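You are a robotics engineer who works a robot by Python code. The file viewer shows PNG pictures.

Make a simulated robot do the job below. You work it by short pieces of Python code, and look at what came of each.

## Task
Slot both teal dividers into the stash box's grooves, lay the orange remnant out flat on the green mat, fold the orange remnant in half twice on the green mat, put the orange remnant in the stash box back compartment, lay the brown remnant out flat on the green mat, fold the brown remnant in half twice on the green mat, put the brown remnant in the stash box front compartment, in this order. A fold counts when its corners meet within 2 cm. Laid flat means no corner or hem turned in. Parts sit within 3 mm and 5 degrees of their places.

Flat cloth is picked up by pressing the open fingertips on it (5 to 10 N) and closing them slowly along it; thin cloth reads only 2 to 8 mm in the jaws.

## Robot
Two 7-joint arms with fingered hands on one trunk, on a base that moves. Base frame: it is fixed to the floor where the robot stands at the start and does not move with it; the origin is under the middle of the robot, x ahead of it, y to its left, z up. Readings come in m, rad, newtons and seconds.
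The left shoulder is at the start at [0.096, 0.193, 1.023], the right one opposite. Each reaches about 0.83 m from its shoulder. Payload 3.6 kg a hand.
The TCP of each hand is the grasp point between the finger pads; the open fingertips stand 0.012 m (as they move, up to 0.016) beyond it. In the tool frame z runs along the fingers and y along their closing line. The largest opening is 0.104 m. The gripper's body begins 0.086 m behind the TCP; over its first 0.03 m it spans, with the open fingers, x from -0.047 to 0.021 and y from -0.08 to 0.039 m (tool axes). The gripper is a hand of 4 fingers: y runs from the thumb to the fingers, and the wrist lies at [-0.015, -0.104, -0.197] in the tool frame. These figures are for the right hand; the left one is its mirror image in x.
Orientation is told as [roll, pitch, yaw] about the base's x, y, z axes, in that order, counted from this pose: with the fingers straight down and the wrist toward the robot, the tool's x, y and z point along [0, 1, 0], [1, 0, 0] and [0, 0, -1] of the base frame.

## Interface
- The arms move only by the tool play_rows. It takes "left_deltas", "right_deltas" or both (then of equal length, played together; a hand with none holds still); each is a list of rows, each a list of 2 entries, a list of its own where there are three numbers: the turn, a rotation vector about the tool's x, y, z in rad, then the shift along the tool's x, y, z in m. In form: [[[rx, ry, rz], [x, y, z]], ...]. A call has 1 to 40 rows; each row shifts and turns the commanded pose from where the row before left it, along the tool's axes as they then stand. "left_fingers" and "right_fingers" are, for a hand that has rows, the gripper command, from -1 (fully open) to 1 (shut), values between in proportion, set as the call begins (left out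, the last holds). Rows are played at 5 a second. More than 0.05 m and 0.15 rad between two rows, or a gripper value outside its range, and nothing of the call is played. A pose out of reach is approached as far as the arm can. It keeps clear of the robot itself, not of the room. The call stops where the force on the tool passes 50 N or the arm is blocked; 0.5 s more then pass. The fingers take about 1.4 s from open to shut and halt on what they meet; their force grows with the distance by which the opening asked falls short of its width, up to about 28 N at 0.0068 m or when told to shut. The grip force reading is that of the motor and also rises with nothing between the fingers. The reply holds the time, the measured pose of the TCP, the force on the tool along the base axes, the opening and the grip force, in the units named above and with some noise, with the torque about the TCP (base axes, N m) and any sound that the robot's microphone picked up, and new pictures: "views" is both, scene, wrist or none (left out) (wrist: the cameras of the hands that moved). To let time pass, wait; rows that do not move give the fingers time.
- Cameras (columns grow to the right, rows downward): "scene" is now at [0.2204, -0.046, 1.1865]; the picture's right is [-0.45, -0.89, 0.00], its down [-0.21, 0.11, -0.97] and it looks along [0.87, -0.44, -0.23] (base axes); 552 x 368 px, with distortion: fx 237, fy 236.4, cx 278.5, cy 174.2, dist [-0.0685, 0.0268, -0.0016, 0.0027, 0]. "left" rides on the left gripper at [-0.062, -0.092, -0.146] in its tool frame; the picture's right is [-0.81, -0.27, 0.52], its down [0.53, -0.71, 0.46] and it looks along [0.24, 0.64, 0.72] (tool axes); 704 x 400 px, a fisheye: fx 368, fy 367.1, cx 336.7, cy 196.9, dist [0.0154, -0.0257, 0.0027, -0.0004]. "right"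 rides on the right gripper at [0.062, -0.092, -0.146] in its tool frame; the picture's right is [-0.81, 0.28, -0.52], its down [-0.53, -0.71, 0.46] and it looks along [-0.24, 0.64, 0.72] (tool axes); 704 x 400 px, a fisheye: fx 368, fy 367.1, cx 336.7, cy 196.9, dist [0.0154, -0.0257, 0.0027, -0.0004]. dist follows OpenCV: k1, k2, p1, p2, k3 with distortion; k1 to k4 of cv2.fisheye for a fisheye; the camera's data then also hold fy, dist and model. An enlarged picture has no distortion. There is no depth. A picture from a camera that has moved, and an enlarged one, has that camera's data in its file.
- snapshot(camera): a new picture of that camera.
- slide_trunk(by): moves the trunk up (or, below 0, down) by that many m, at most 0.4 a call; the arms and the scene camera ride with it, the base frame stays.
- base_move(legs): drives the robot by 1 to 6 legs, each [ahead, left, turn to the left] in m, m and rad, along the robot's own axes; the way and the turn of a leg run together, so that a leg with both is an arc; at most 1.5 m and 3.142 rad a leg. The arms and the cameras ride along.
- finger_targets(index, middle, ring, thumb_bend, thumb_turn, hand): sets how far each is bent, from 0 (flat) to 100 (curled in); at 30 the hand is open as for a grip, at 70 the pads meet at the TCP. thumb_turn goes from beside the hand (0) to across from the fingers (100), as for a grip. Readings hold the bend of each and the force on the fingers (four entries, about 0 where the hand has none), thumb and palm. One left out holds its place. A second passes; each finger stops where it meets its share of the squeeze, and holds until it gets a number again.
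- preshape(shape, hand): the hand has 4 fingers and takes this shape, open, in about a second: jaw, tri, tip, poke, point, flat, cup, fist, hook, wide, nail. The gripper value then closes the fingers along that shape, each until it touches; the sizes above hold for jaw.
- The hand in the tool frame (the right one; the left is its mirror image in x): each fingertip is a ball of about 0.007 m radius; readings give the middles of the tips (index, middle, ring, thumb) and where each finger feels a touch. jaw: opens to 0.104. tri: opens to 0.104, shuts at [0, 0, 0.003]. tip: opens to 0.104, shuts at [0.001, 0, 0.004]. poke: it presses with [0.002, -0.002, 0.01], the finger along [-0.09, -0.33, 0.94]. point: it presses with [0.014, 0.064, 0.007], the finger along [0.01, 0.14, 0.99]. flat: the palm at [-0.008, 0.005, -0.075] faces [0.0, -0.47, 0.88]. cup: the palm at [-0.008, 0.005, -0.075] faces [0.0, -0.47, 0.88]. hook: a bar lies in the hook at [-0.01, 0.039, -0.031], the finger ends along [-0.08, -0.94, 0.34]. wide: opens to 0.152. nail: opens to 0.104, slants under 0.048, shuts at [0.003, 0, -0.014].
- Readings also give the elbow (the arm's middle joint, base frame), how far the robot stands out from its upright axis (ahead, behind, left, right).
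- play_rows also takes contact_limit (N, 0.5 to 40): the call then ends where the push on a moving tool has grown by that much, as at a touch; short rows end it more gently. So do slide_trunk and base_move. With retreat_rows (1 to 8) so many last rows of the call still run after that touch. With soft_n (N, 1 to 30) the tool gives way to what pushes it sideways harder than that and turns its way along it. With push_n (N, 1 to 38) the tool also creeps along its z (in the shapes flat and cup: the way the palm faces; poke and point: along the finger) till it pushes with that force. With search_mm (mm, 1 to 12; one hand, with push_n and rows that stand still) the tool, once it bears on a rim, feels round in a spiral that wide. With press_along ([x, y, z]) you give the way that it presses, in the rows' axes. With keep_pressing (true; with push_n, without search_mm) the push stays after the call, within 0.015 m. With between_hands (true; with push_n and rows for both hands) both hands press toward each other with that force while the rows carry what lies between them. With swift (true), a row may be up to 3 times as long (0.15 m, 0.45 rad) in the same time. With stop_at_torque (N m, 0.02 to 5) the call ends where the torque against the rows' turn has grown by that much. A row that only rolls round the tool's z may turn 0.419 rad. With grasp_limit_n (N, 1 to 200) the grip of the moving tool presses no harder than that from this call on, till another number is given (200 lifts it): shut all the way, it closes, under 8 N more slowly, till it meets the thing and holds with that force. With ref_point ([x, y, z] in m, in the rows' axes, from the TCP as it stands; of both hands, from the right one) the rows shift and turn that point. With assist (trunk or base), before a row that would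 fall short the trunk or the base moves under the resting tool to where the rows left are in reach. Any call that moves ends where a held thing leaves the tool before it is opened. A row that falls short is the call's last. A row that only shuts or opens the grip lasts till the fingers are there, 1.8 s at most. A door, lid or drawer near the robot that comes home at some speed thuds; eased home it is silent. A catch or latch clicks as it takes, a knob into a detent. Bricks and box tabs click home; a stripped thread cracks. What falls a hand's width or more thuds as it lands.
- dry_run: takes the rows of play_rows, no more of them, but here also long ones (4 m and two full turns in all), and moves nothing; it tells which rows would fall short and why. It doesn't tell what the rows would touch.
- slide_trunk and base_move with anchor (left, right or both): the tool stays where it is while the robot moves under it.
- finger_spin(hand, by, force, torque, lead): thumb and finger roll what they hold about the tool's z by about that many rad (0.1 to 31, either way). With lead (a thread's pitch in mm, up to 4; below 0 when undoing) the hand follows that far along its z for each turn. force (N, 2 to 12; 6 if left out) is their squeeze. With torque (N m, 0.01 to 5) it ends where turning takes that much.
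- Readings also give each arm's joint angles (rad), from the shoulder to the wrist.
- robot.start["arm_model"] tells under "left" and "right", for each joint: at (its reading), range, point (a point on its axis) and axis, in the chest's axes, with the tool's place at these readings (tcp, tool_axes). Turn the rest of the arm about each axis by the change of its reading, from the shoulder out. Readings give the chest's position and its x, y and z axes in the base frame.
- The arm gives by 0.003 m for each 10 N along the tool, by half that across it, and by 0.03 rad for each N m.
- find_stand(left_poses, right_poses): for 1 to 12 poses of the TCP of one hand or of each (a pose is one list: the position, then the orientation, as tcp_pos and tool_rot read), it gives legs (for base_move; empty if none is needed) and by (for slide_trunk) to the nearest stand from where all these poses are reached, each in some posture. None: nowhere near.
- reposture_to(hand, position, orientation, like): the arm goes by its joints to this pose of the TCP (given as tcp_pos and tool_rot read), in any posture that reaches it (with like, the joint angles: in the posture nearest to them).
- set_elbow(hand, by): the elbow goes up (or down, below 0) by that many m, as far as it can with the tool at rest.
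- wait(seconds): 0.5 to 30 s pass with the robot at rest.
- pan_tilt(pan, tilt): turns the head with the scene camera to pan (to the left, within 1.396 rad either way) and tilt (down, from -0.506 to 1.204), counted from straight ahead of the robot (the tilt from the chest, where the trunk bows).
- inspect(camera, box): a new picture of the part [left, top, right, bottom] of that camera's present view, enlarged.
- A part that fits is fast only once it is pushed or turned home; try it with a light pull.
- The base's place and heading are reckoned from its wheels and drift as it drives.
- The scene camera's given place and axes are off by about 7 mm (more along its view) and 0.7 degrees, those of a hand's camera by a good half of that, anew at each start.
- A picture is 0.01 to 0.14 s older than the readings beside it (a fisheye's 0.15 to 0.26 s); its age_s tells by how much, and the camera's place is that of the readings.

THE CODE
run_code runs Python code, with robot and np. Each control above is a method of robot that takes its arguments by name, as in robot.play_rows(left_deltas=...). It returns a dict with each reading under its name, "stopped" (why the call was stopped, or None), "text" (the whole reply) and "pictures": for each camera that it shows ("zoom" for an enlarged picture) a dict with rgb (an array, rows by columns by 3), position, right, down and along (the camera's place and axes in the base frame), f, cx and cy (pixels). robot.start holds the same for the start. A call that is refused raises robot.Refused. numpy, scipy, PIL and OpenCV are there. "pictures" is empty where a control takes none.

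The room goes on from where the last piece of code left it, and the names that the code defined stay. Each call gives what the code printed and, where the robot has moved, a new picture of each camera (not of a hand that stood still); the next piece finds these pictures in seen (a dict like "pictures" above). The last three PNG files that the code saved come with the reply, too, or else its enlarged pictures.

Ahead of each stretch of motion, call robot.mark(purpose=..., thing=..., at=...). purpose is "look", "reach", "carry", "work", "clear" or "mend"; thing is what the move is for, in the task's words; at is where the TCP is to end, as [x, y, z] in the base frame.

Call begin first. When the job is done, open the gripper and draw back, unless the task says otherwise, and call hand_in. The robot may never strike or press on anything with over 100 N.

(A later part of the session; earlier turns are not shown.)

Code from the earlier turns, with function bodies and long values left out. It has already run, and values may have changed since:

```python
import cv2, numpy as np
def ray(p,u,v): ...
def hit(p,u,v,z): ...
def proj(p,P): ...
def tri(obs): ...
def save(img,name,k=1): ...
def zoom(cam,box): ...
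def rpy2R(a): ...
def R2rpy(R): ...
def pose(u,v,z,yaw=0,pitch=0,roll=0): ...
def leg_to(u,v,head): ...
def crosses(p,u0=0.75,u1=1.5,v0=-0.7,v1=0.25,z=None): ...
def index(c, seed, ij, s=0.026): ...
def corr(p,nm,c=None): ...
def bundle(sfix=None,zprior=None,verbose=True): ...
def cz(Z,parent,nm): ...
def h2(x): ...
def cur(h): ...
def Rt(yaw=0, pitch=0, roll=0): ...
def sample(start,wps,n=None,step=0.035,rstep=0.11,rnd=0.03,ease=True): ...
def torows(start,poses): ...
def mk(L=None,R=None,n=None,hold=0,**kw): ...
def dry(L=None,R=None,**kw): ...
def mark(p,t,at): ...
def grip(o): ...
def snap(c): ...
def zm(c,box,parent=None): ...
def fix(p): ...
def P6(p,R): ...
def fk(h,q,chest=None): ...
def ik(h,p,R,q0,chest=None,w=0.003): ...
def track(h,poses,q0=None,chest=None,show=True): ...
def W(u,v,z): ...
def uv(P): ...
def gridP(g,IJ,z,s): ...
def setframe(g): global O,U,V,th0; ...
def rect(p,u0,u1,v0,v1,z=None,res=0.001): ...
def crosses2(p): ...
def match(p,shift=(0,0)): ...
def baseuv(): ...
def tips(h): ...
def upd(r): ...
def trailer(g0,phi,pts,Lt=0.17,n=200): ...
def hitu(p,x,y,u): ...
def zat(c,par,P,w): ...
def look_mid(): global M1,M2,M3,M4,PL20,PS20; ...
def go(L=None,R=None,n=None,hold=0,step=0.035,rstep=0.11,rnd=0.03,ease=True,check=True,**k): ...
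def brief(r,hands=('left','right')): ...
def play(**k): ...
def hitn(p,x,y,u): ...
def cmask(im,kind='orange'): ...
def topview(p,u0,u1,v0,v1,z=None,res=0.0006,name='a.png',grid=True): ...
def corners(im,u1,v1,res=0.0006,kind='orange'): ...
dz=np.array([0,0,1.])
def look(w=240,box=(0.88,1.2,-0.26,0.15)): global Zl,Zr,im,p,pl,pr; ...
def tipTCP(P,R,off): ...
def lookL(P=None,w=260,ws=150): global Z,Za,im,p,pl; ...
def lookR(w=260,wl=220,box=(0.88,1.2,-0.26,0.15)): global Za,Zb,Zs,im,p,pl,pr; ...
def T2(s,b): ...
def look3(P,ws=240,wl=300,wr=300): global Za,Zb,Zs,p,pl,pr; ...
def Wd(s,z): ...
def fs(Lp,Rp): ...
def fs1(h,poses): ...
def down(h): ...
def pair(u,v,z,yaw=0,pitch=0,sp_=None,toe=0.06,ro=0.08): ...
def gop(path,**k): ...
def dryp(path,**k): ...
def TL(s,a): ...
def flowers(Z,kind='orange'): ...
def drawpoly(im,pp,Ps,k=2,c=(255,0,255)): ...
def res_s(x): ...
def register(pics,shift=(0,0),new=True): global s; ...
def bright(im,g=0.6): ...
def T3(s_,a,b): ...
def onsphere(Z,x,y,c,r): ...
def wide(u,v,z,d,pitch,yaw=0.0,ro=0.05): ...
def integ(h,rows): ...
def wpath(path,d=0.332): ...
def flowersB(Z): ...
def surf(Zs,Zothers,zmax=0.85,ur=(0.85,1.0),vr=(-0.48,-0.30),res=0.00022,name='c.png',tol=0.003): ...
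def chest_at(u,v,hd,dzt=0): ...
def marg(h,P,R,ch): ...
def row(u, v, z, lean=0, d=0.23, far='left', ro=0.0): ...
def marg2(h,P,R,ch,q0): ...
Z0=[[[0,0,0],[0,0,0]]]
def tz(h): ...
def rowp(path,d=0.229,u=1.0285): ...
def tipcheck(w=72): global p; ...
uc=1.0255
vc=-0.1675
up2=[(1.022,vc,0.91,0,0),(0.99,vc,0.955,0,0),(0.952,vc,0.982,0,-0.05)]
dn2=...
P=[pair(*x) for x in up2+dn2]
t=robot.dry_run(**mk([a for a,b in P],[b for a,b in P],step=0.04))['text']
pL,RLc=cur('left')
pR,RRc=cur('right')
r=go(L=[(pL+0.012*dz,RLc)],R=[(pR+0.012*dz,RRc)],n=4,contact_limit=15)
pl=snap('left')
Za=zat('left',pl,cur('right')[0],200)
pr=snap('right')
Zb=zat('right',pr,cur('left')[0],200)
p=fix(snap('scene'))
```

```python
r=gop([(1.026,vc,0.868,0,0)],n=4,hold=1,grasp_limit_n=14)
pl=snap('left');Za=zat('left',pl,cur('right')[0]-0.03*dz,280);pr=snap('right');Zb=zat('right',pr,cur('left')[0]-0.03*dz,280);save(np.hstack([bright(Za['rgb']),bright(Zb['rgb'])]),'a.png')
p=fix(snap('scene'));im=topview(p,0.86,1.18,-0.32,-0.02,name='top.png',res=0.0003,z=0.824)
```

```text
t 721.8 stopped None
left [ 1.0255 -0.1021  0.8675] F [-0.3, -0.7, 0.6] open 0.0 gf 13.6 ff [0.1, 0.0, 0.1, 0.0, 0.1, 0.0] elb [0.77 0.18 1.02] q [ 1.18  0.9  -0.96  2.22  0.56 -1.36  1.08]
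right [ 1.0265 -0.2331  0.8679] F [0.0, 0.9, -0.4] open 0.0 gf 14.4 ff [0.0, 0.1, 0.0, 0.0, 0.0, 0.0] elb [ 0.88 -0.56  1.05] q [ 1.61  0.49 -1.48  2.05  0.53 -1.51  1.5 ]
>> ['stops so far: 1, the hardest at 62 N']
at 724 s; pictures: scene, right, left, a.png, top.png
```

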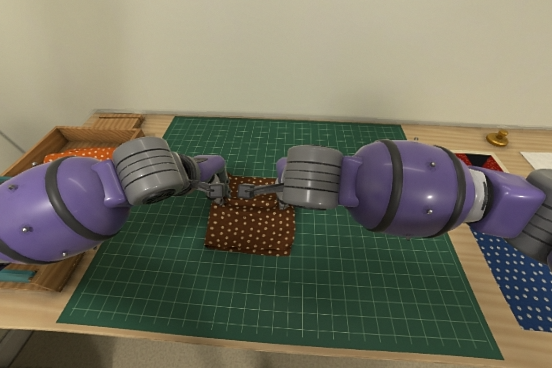

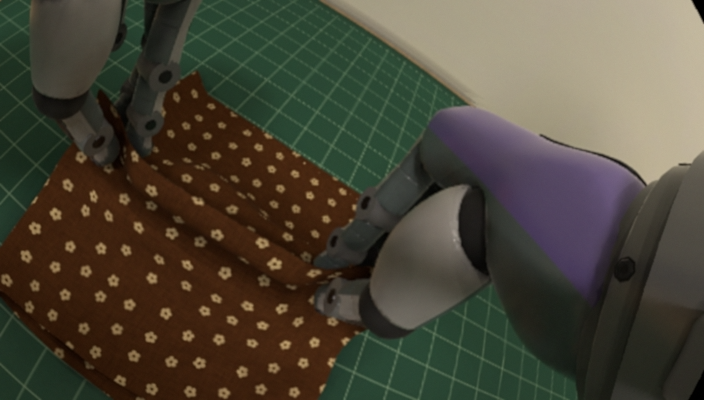

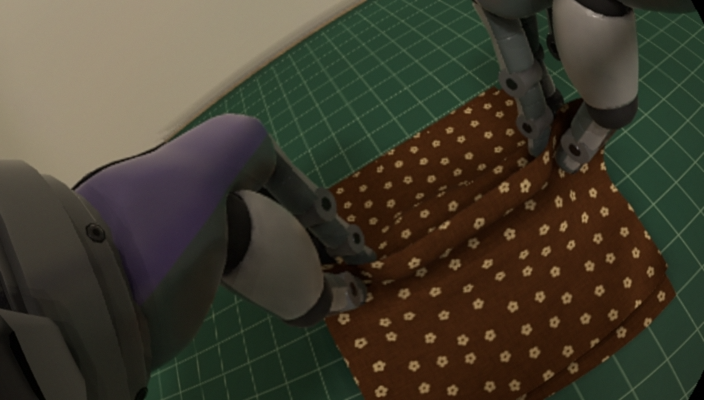

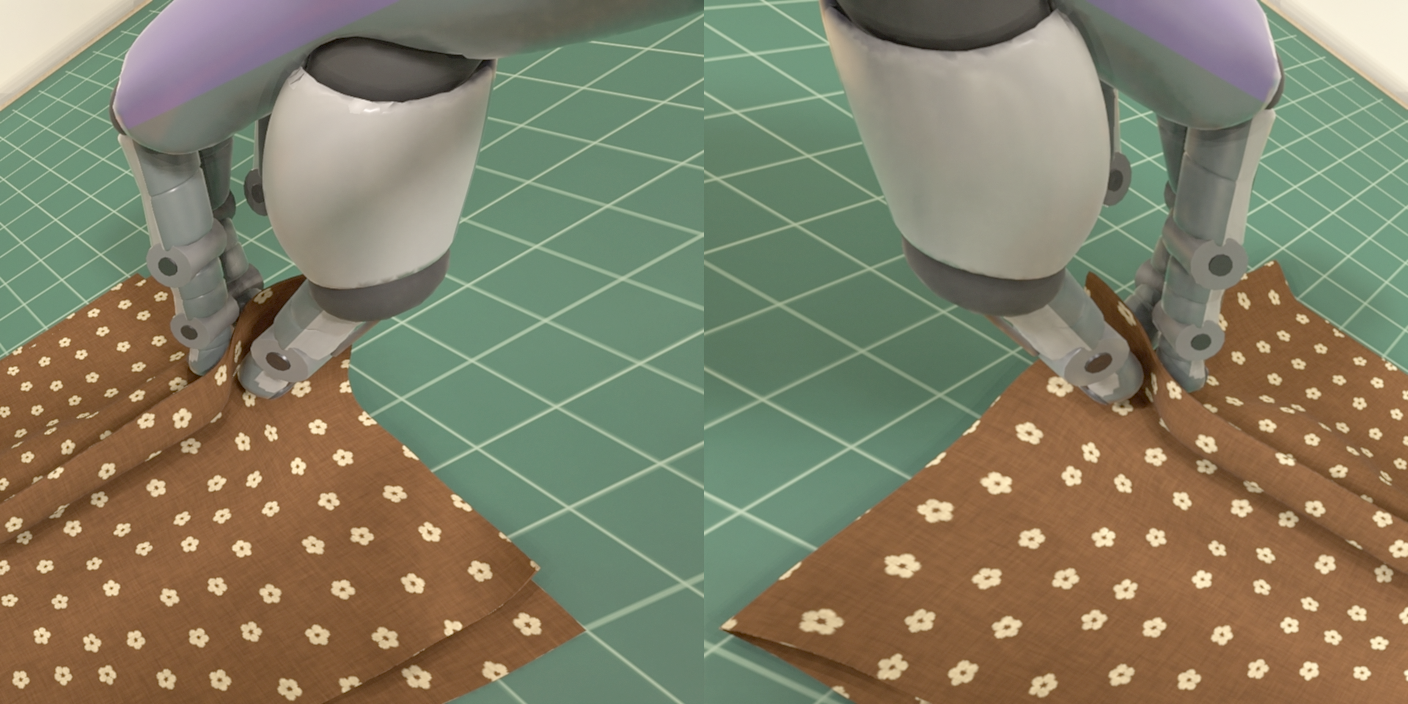

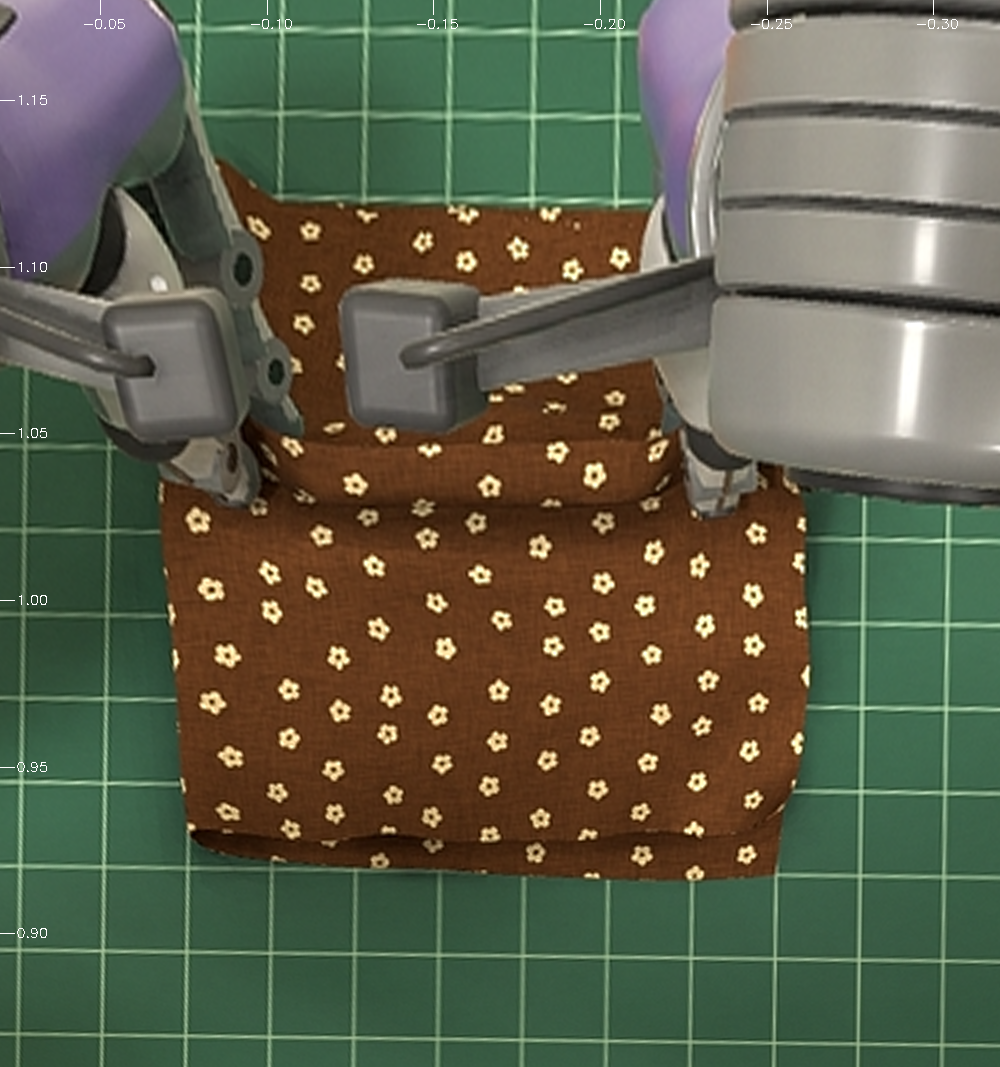

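```python
r=gop([(1.022,vc,0.912,0,0)],n=5,hold=1)
pl=snap('left');Za=zat('left',pl,cur('right')[0]-0.05*dz,300);pr=snap('right');Zb=zat('right',pr,cur('left')[0]-0.05*dz,300);save(np.hstack([bright(Za['rgb']),bright(Zb['rgb'])]),'a.png')
p=fix(snap('scene'));im=topview(p,0.86,1.18,-0.32,-0.02,name='top.png',res=0.0003,z=0.824)
```

```text
t 727.9 stopped None
left [ 1.0233 -0.1032  0.9123] F [-0.4, -0.8, -0.3] open 0.0 gf 14.4 ff [0.0, 0.0, 0.0, 0.0, 0.0, 0.0] elb [0.78 0.18 1.04] q [ 1.26  0.9  -0.91  2.27  0.67 -1.48  1.07]
right [ 1.0226 -0.2344  0.911 ] F [0.8, 0.5, -0.3] open 0.0 gf 14.2 ff [0.0, 0.0, 0.0, 0.0, 0.0, 0.1] elb [ 0.9  -0.56  1.08] q [ 1.68  0.49 -1.42  2.11  0.64 -1.58  1.49]
>> ['stops so far: 1, the hardest at 62 N']
at 730 s; pictures: scene, right, left, a.png, top.png
```

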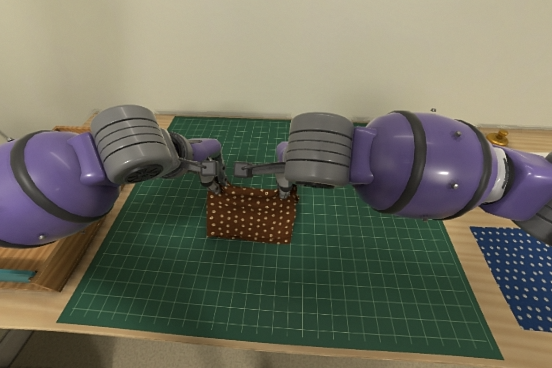

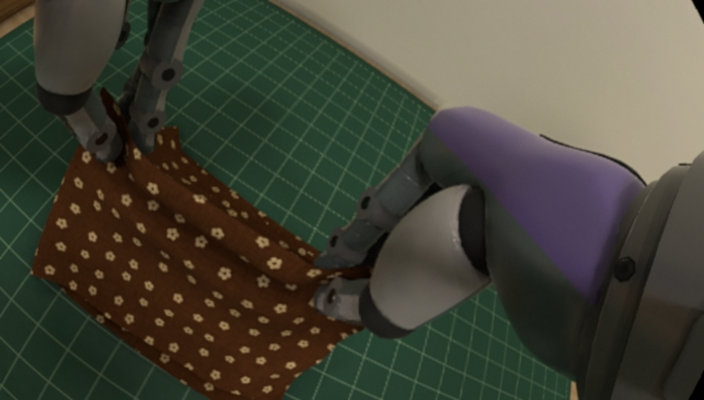

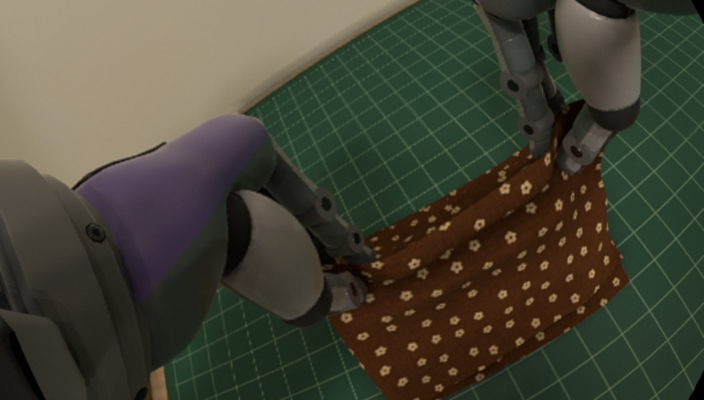

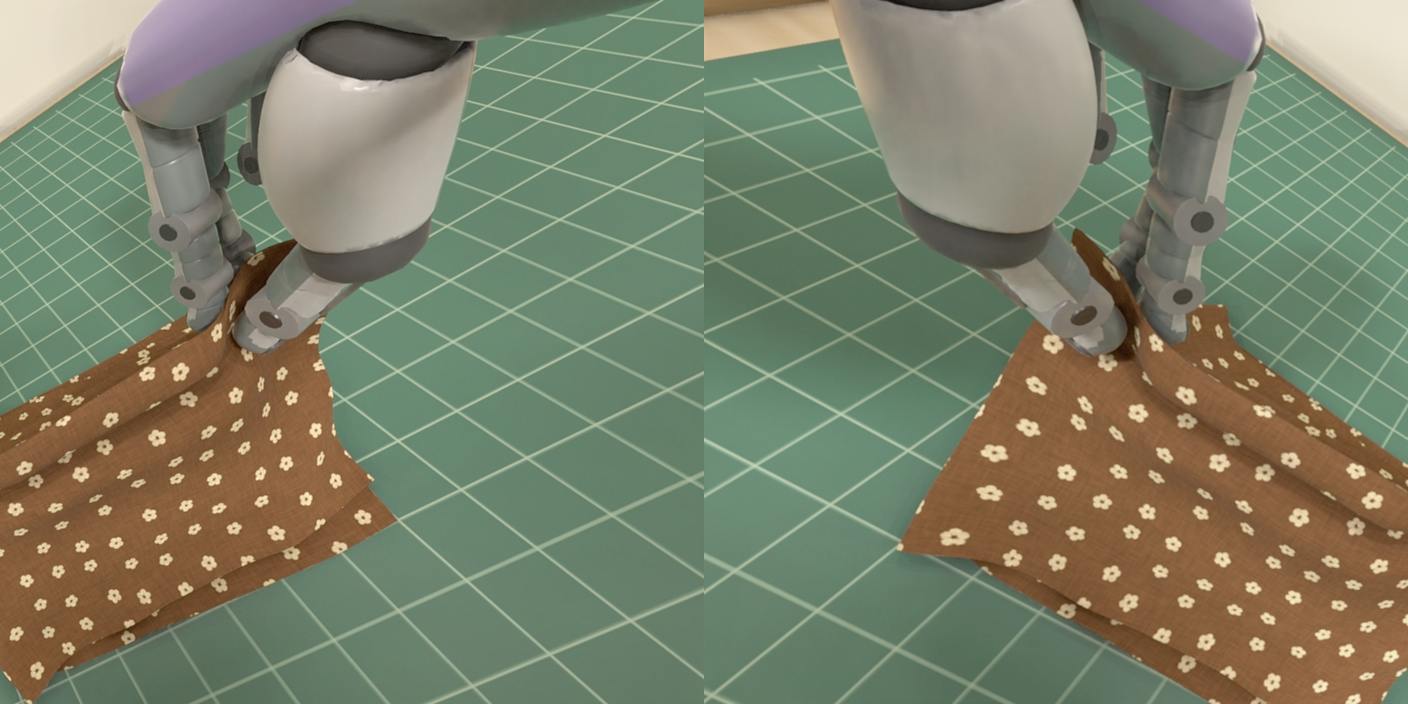

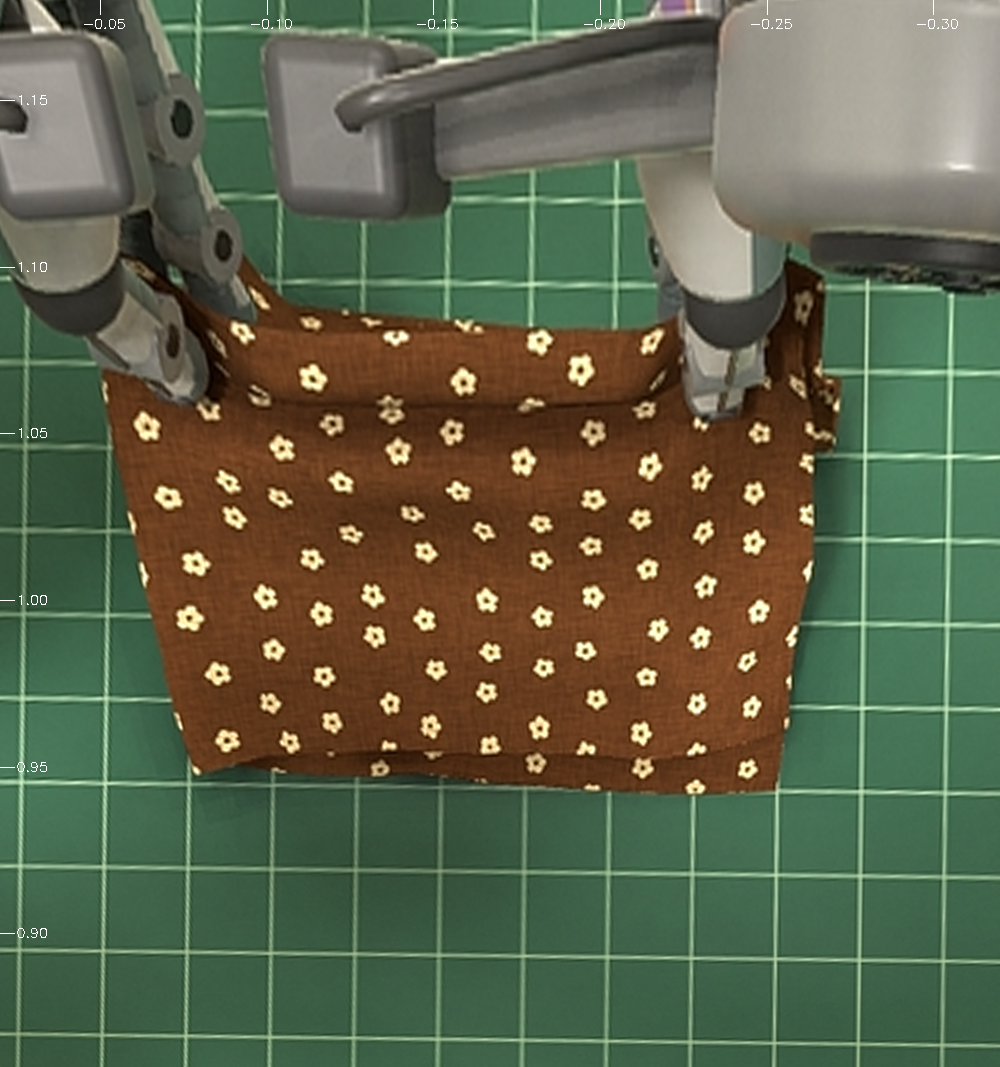

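```python
up2=[(1.005,vc,0.955,0,-0.03),(0.972,vc,0.982,0,-0.1)]
r=gop(up2,step=0.016,hold=3,rnd=0.015)
pl=snap('left');pr=snap('right');Pm=W(0.97,vc,0.90)
Za=zat('left',pl,Pm,240);Zb=zat('right',pr,Pm,240);save(np.hstack([bright(Za['rgb']),bright(Zb['rgb'])]),'a.png')
p=snap('scene');Zs=zat('scene',p,W(0.97,vc,0.91),180);save(Zs['rgb'],'b.png',2)
```

```text
t 734.9 stopped None
left [ 0.9714 -0.1017  0.9821] F [-0.2, -0.5, -0.9] open 0.0 gf 14.1 ff [0.1, 0.0, 0.0, 0.0, 0.0, 0.1] elb [0.8  0.18 1.07] q [ 1.43  0.9  -0.81  2.41  0.99 -1.75  1.16]
right [ 0.9711 -0.2341  0.9823] F [-0.2, 1.2, -0.6] open 0.0 gf 13.9 ff [0.0, 0.0, 0.0, 0.0, 0.0, 0.1] elb [ 0.91 -0.55  1.12] q [ 1.83  0.47 -1.3   2.25  0.95 -1.78  1.59]
>> ['stops so far: 1, the hardest at 62 N']
at 737 s; pictures: scene, right, left, a.png, b.png
```

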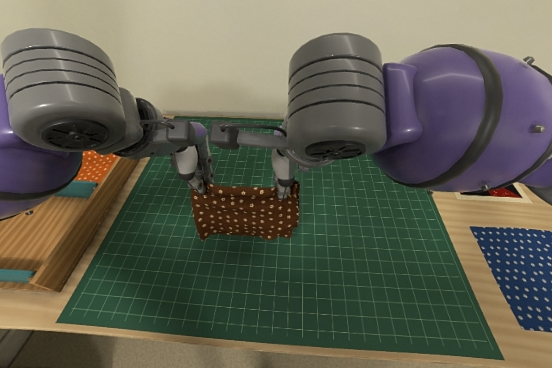

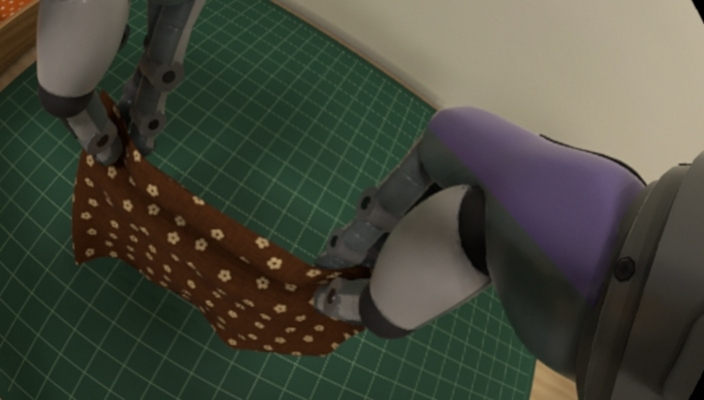

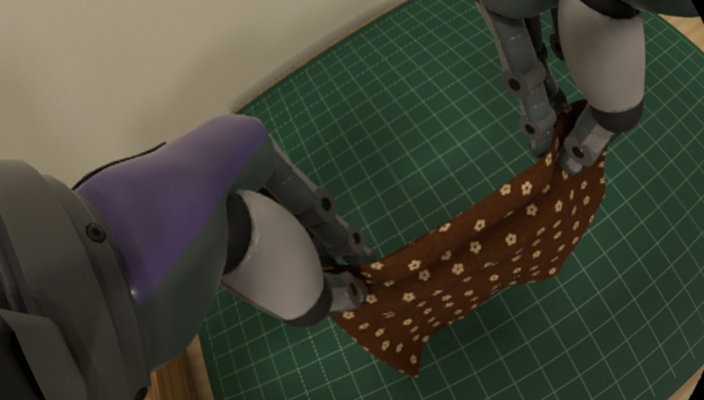

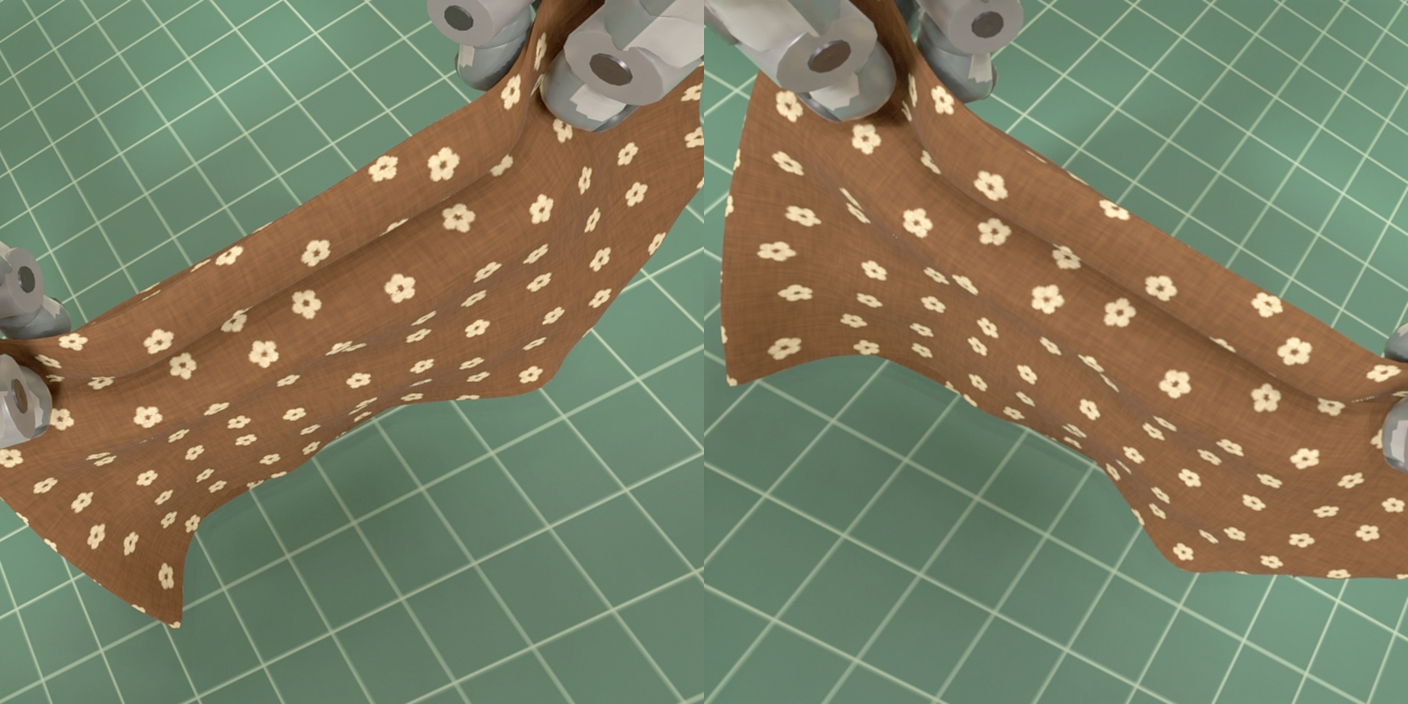

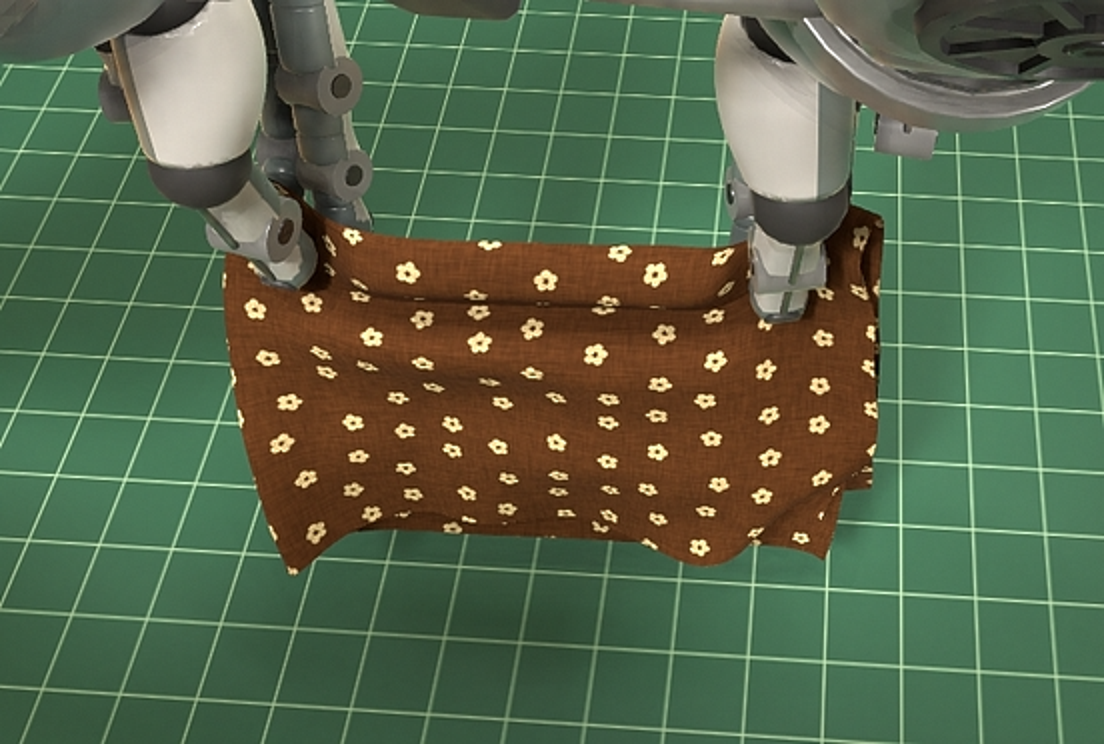

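```python
dn2=[(0.978,vc,0.947,0,-0.12),(1.035,vc,0.923,0,-0.28),(1.08,vc,0.882,0,-0.45),(1.115,vc,0.856,0,-0.58),(1.16,vc,0.846,0,-0.62)]
mark('work','brown remnant',pair(*dn2[-1])[0][0])
r=gop(dn2,step=0.016,rnd=0.012,hold=1);tips('left');tips('right')
p=fix(snap('scene'));im=topview(p,0.96,1.22,-0.32,-0.02,name='top.png',res=0.0003,z=0.826)
pl=snap('left');pr=snap('right');Pm=W(1.04,-0.245,0.828)
Zs=zat('scene',p,W(1.05,-0.17,0.828),120);save(Zs['rgb'],'b.png',2)
```

```text
t 742.3 stopped None
left [ 1.1593 -0.102   0.8474] F [0.3, -0.7, 0.4] open 0.0 gf 13.7 ff [0.0, 0.0, 0.0, 0.0, 0.0, 0.0] elb [0.91 0.01 1.07] q [ 1.67  0.28 -0.99  0.79  1.03 -1.57  0.38]
right [ 1.1614 -0.2321  0.8465] F [0.3, 0.5, 0.3] open 0.0 gf 14.3 ff [0.1, 0.0, 0.0, 0.0, 0.0, 0.0] elb [ 0.92 -0.34  1.12] q [ 1.85 -0.22 -1.25  0.17  1.23 -1.38  0.36]
>> ['stops so far: 1, the hardest at 62 N']
tips uv [[1.1576, -0.1134, 0.8445], [1.1623, -0.0939, 0.8414], [1.1942, -0.0744, 0.9021], [1.1478, -0.1009, 0.8515]]
tips uv [[1.1594, -0.2241, 0.8452], [1.1599, -0.2417, 0.845], [1.1972, -0.2608, 0.9012], [1.1473, -0.2317, 0.8519]]
at 744 s; pictures: scene, right, left, top.png, b.png
```

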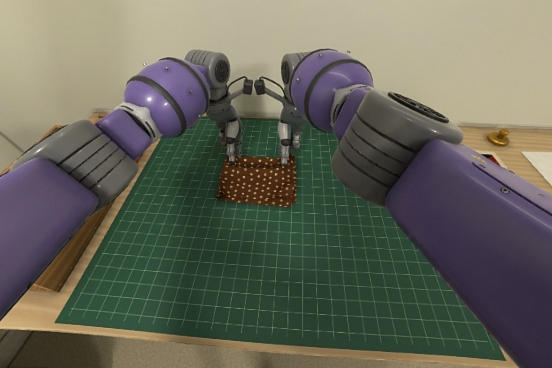

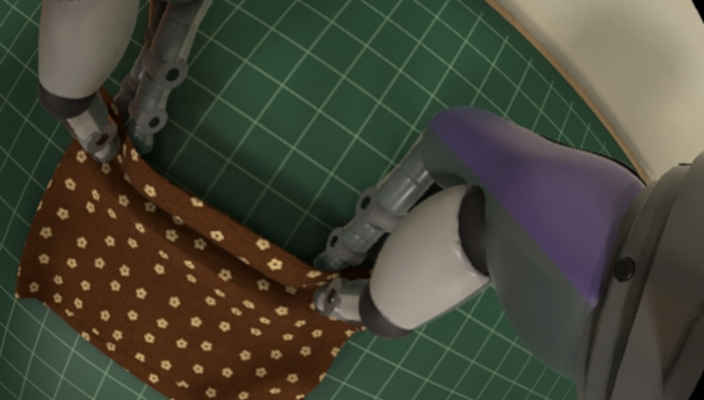

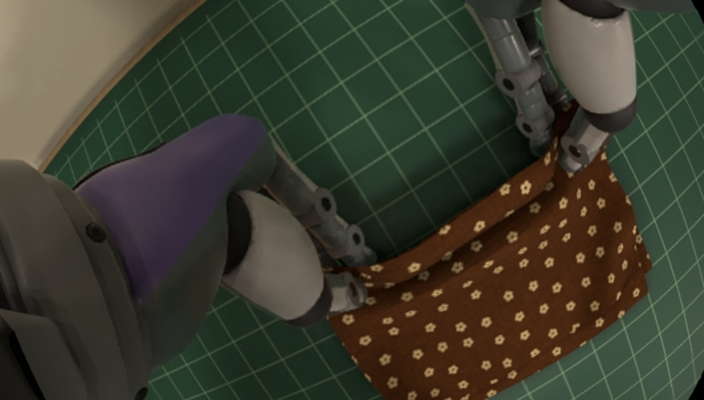

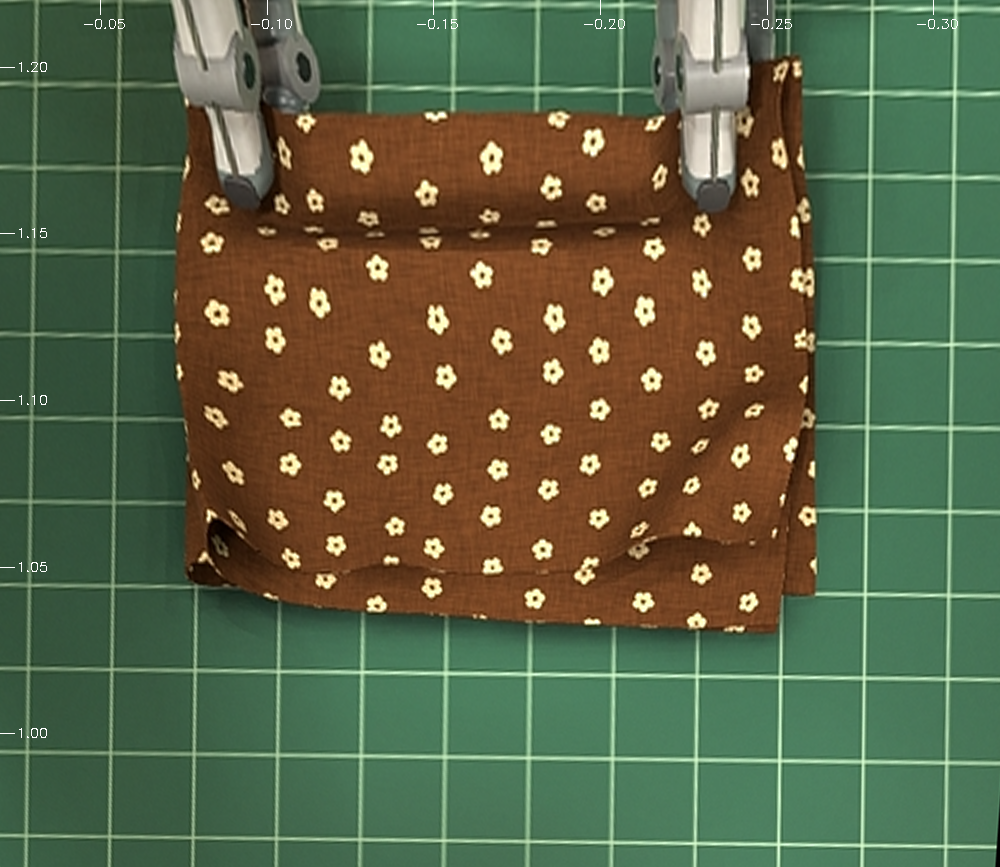

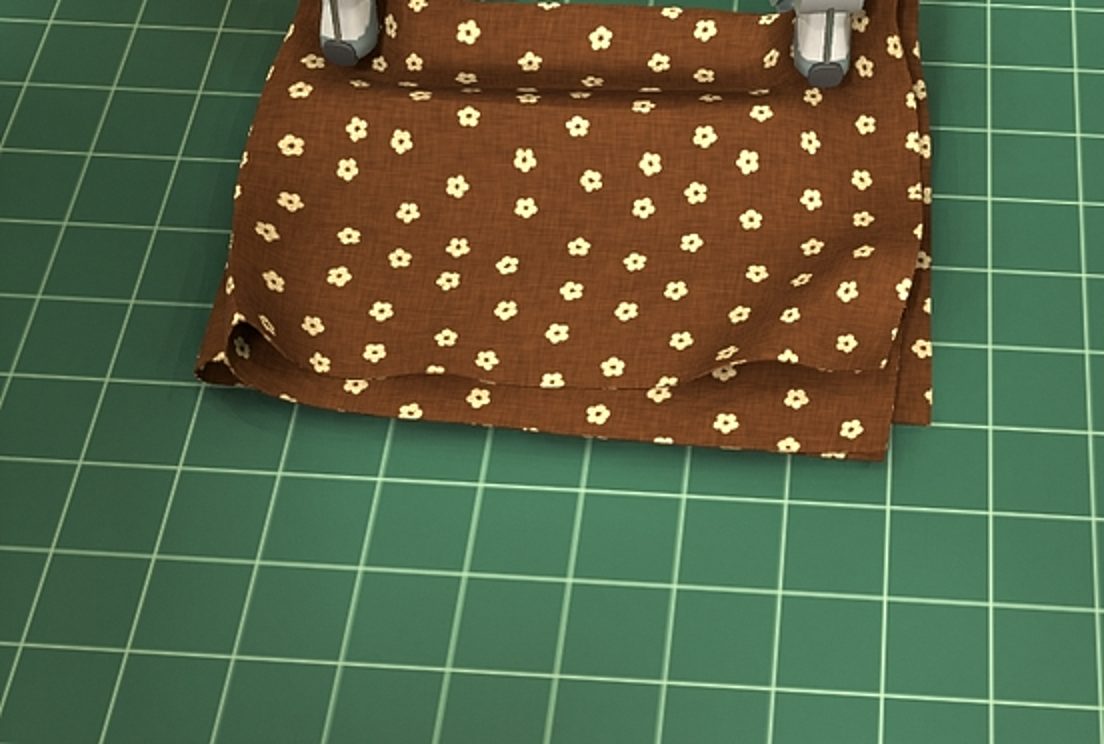

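```python
mark('clear','brown remnant',pair(1.18,vc,0.875)[0][0])
rel=[(1.172,vc,0.861,0,-0.5),(1.181,vc,0.878,0,-0.38)]
P=[pair(*x) for x in rel];t=robot.dry_run(**mk([a for a,b in P],[b for a,b in P],step=0.012))['text'];print(t[:300]);assert 'every row' in t
r=play(left_deltas=Z0*3,right_deltas=Z0*3,left_fingers=grip(0.018),right_fingers=grip(0.018));tips('left');tips('right')
r=gop(rel,step=0.012,rnd=0.006,hold=1)
p=fix(snap('scene'));im=topview(p,0.96,1.22,-0.32,-0.02,name='top.png',res=0.0003,z=0.826)
Zs=zat('scene',p,W(1.10,-0.17,0.828),120);save(Zs['rgb'],'b.png',2)
```

```text
every row is in reach
left fingertips at the last pose, as now bent (base frame): [[0.935, -0.729, 0.874], [0.949, -0.714, 0.872], [0.975, -0.707, 0.938], [0.932, -0.712, 0.879]]
right fingertips at the last pose, as now bent (base frame): [[0.872, -0.822, 0.875], [0.863, -0.837, 0.875], [0.872, -0.
t 745.8 stopped None
left [ 1.1601 -0.1003  0.8476] F [-0.3, 0.2, -0.4] open 0.0184 gf 0.0 ff [0.0, 0.0, 0.0, 0.0, 0.0, 0.0] elb [0.91 0.01 1.07] q [ 1.67  0.28 -0.99  0.78  1.03 -1.56  0.37]
right [ 1.1611 -0.2323  0.8461] F [0.0, 0.4, 0.6] open 0.0187 gf 0.0 ff [0.0, 0.1, 0.0, 0.1, 0.0, 0.0] elb [ 0.92 -0.34  1.12] q [ 1.85 -0.22 -1.25  0.16  1.23 -1.38  0.36]
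>> ['stops so far: 1, the hardest at 62 N']
tips uv [[1.1706, -0.1109, 0.8359], [1.172, -0.0926, 0.8341], [1.1871, -0.073, 0.8958], [1.145, -0.1, 0.8547]]
tips uv [[1.1716, -0.223, 0.834], [1.1713, -0.2399, 0.833], [1.1883, -0.2608, 0.8931], [1.1463, -0.2333, 0.8536]]
t 747.8 stopped None
left [ 1.1817 -0.1035  0.8764] F [-1.4, 0.0, 0.2] open 0.0184 gf 0.0 ff [0.0, 0.0, 0.0, 0.0, 0.0, 0.0] elb [0.9  0.05 1.07] q [ 1.63  0.41 -0.99  1.09  0.98 -1.46  0.5 ]
right [ 1.1805 -0.2332  0.8794] F [-0.2, -0.2, -0.3] open 0.0187 gf 0.1 ff [0.0, 0.0, 0.0, 0.0, 0.0, 0.1] elb [ 0.93 -0.44  1.12] q [ 1.86  0.12 -1.44  0.89  1.23 -1.29  0.76]
>> ['stops so far: 1, the hardest at 62 N']
at 748 s; pictures: scene, right, left, top.png, b.png
```

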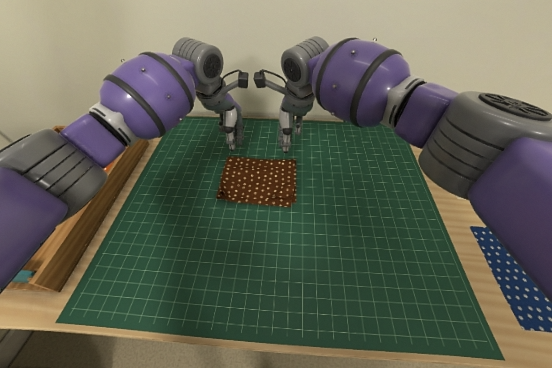

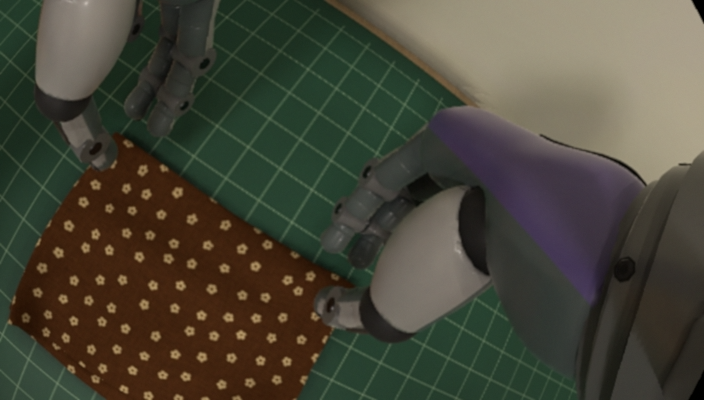

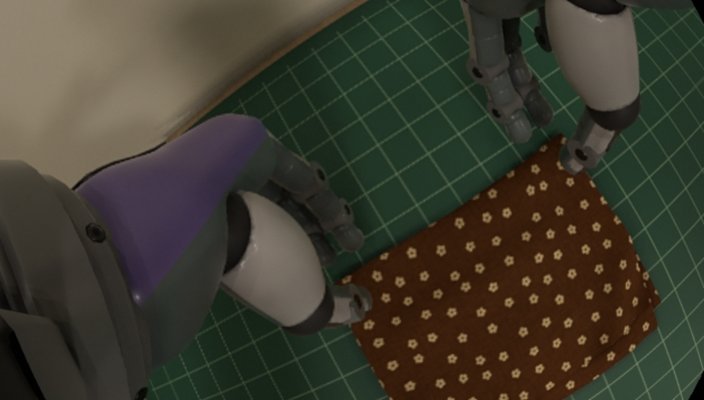

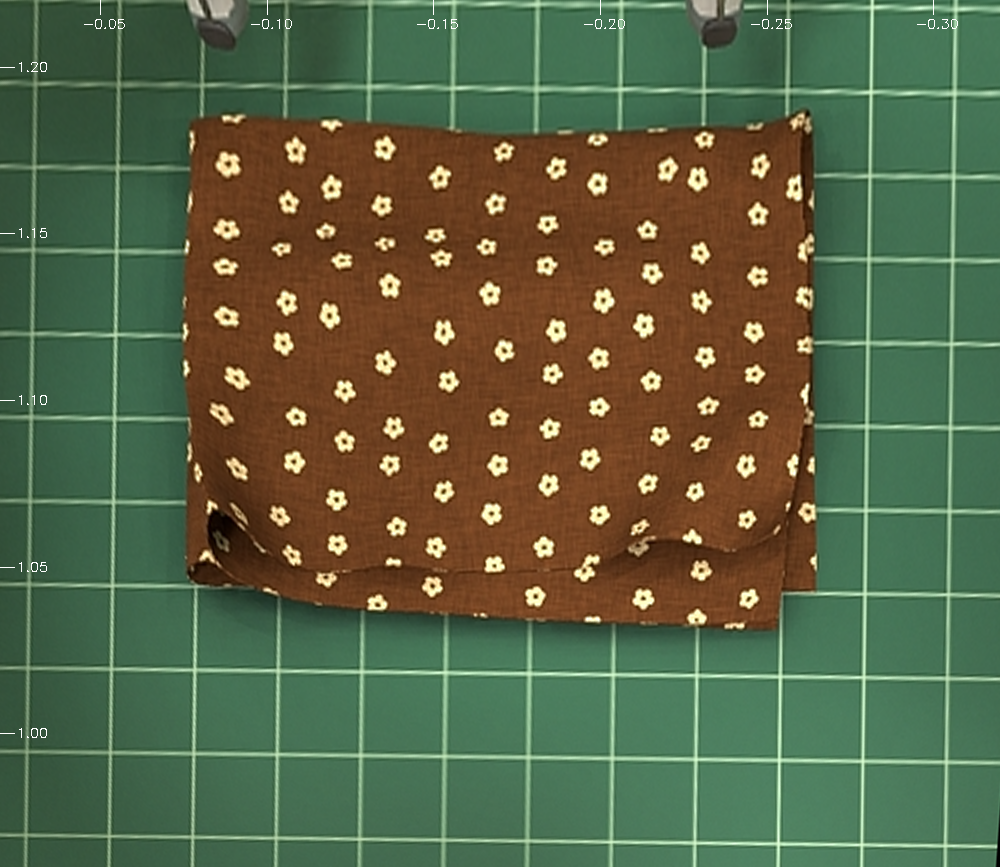

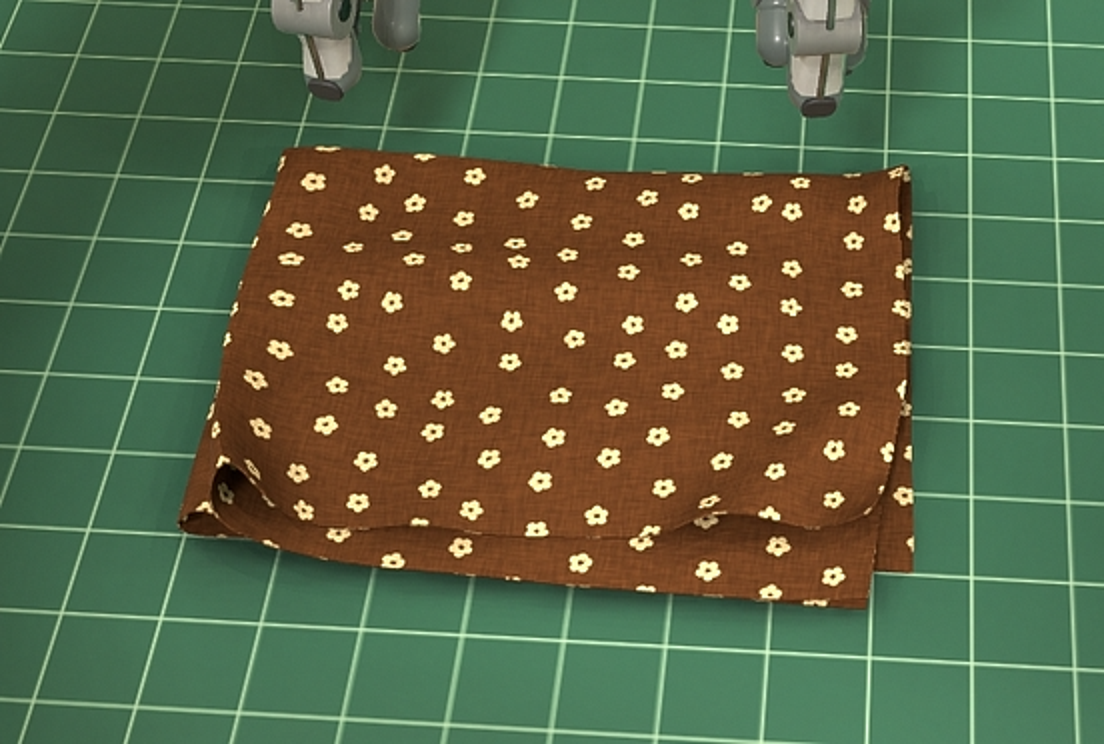

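```python
look3(W(1.05,-0.245,0.828),ws=50,wl=80,wr=130)
Zb2=zat('right',pr,W(1.055,-0.085,0.83),80);Zs2=zat('scene',p,W(1.055,-0.09,0.83),50)
save(np.hstack([bright(Zb2['rgb'][:, :]),cv2.resize(bright(Zs2['rgb']),(1056,704))]),'c.png');print(Zs2['rgb'].shape,Zb2['rgb'].shape)
```

```text
(372, 552, 3) (704, 704, 3)
at 748 s; pictures: a.png, b.png, c.png
```

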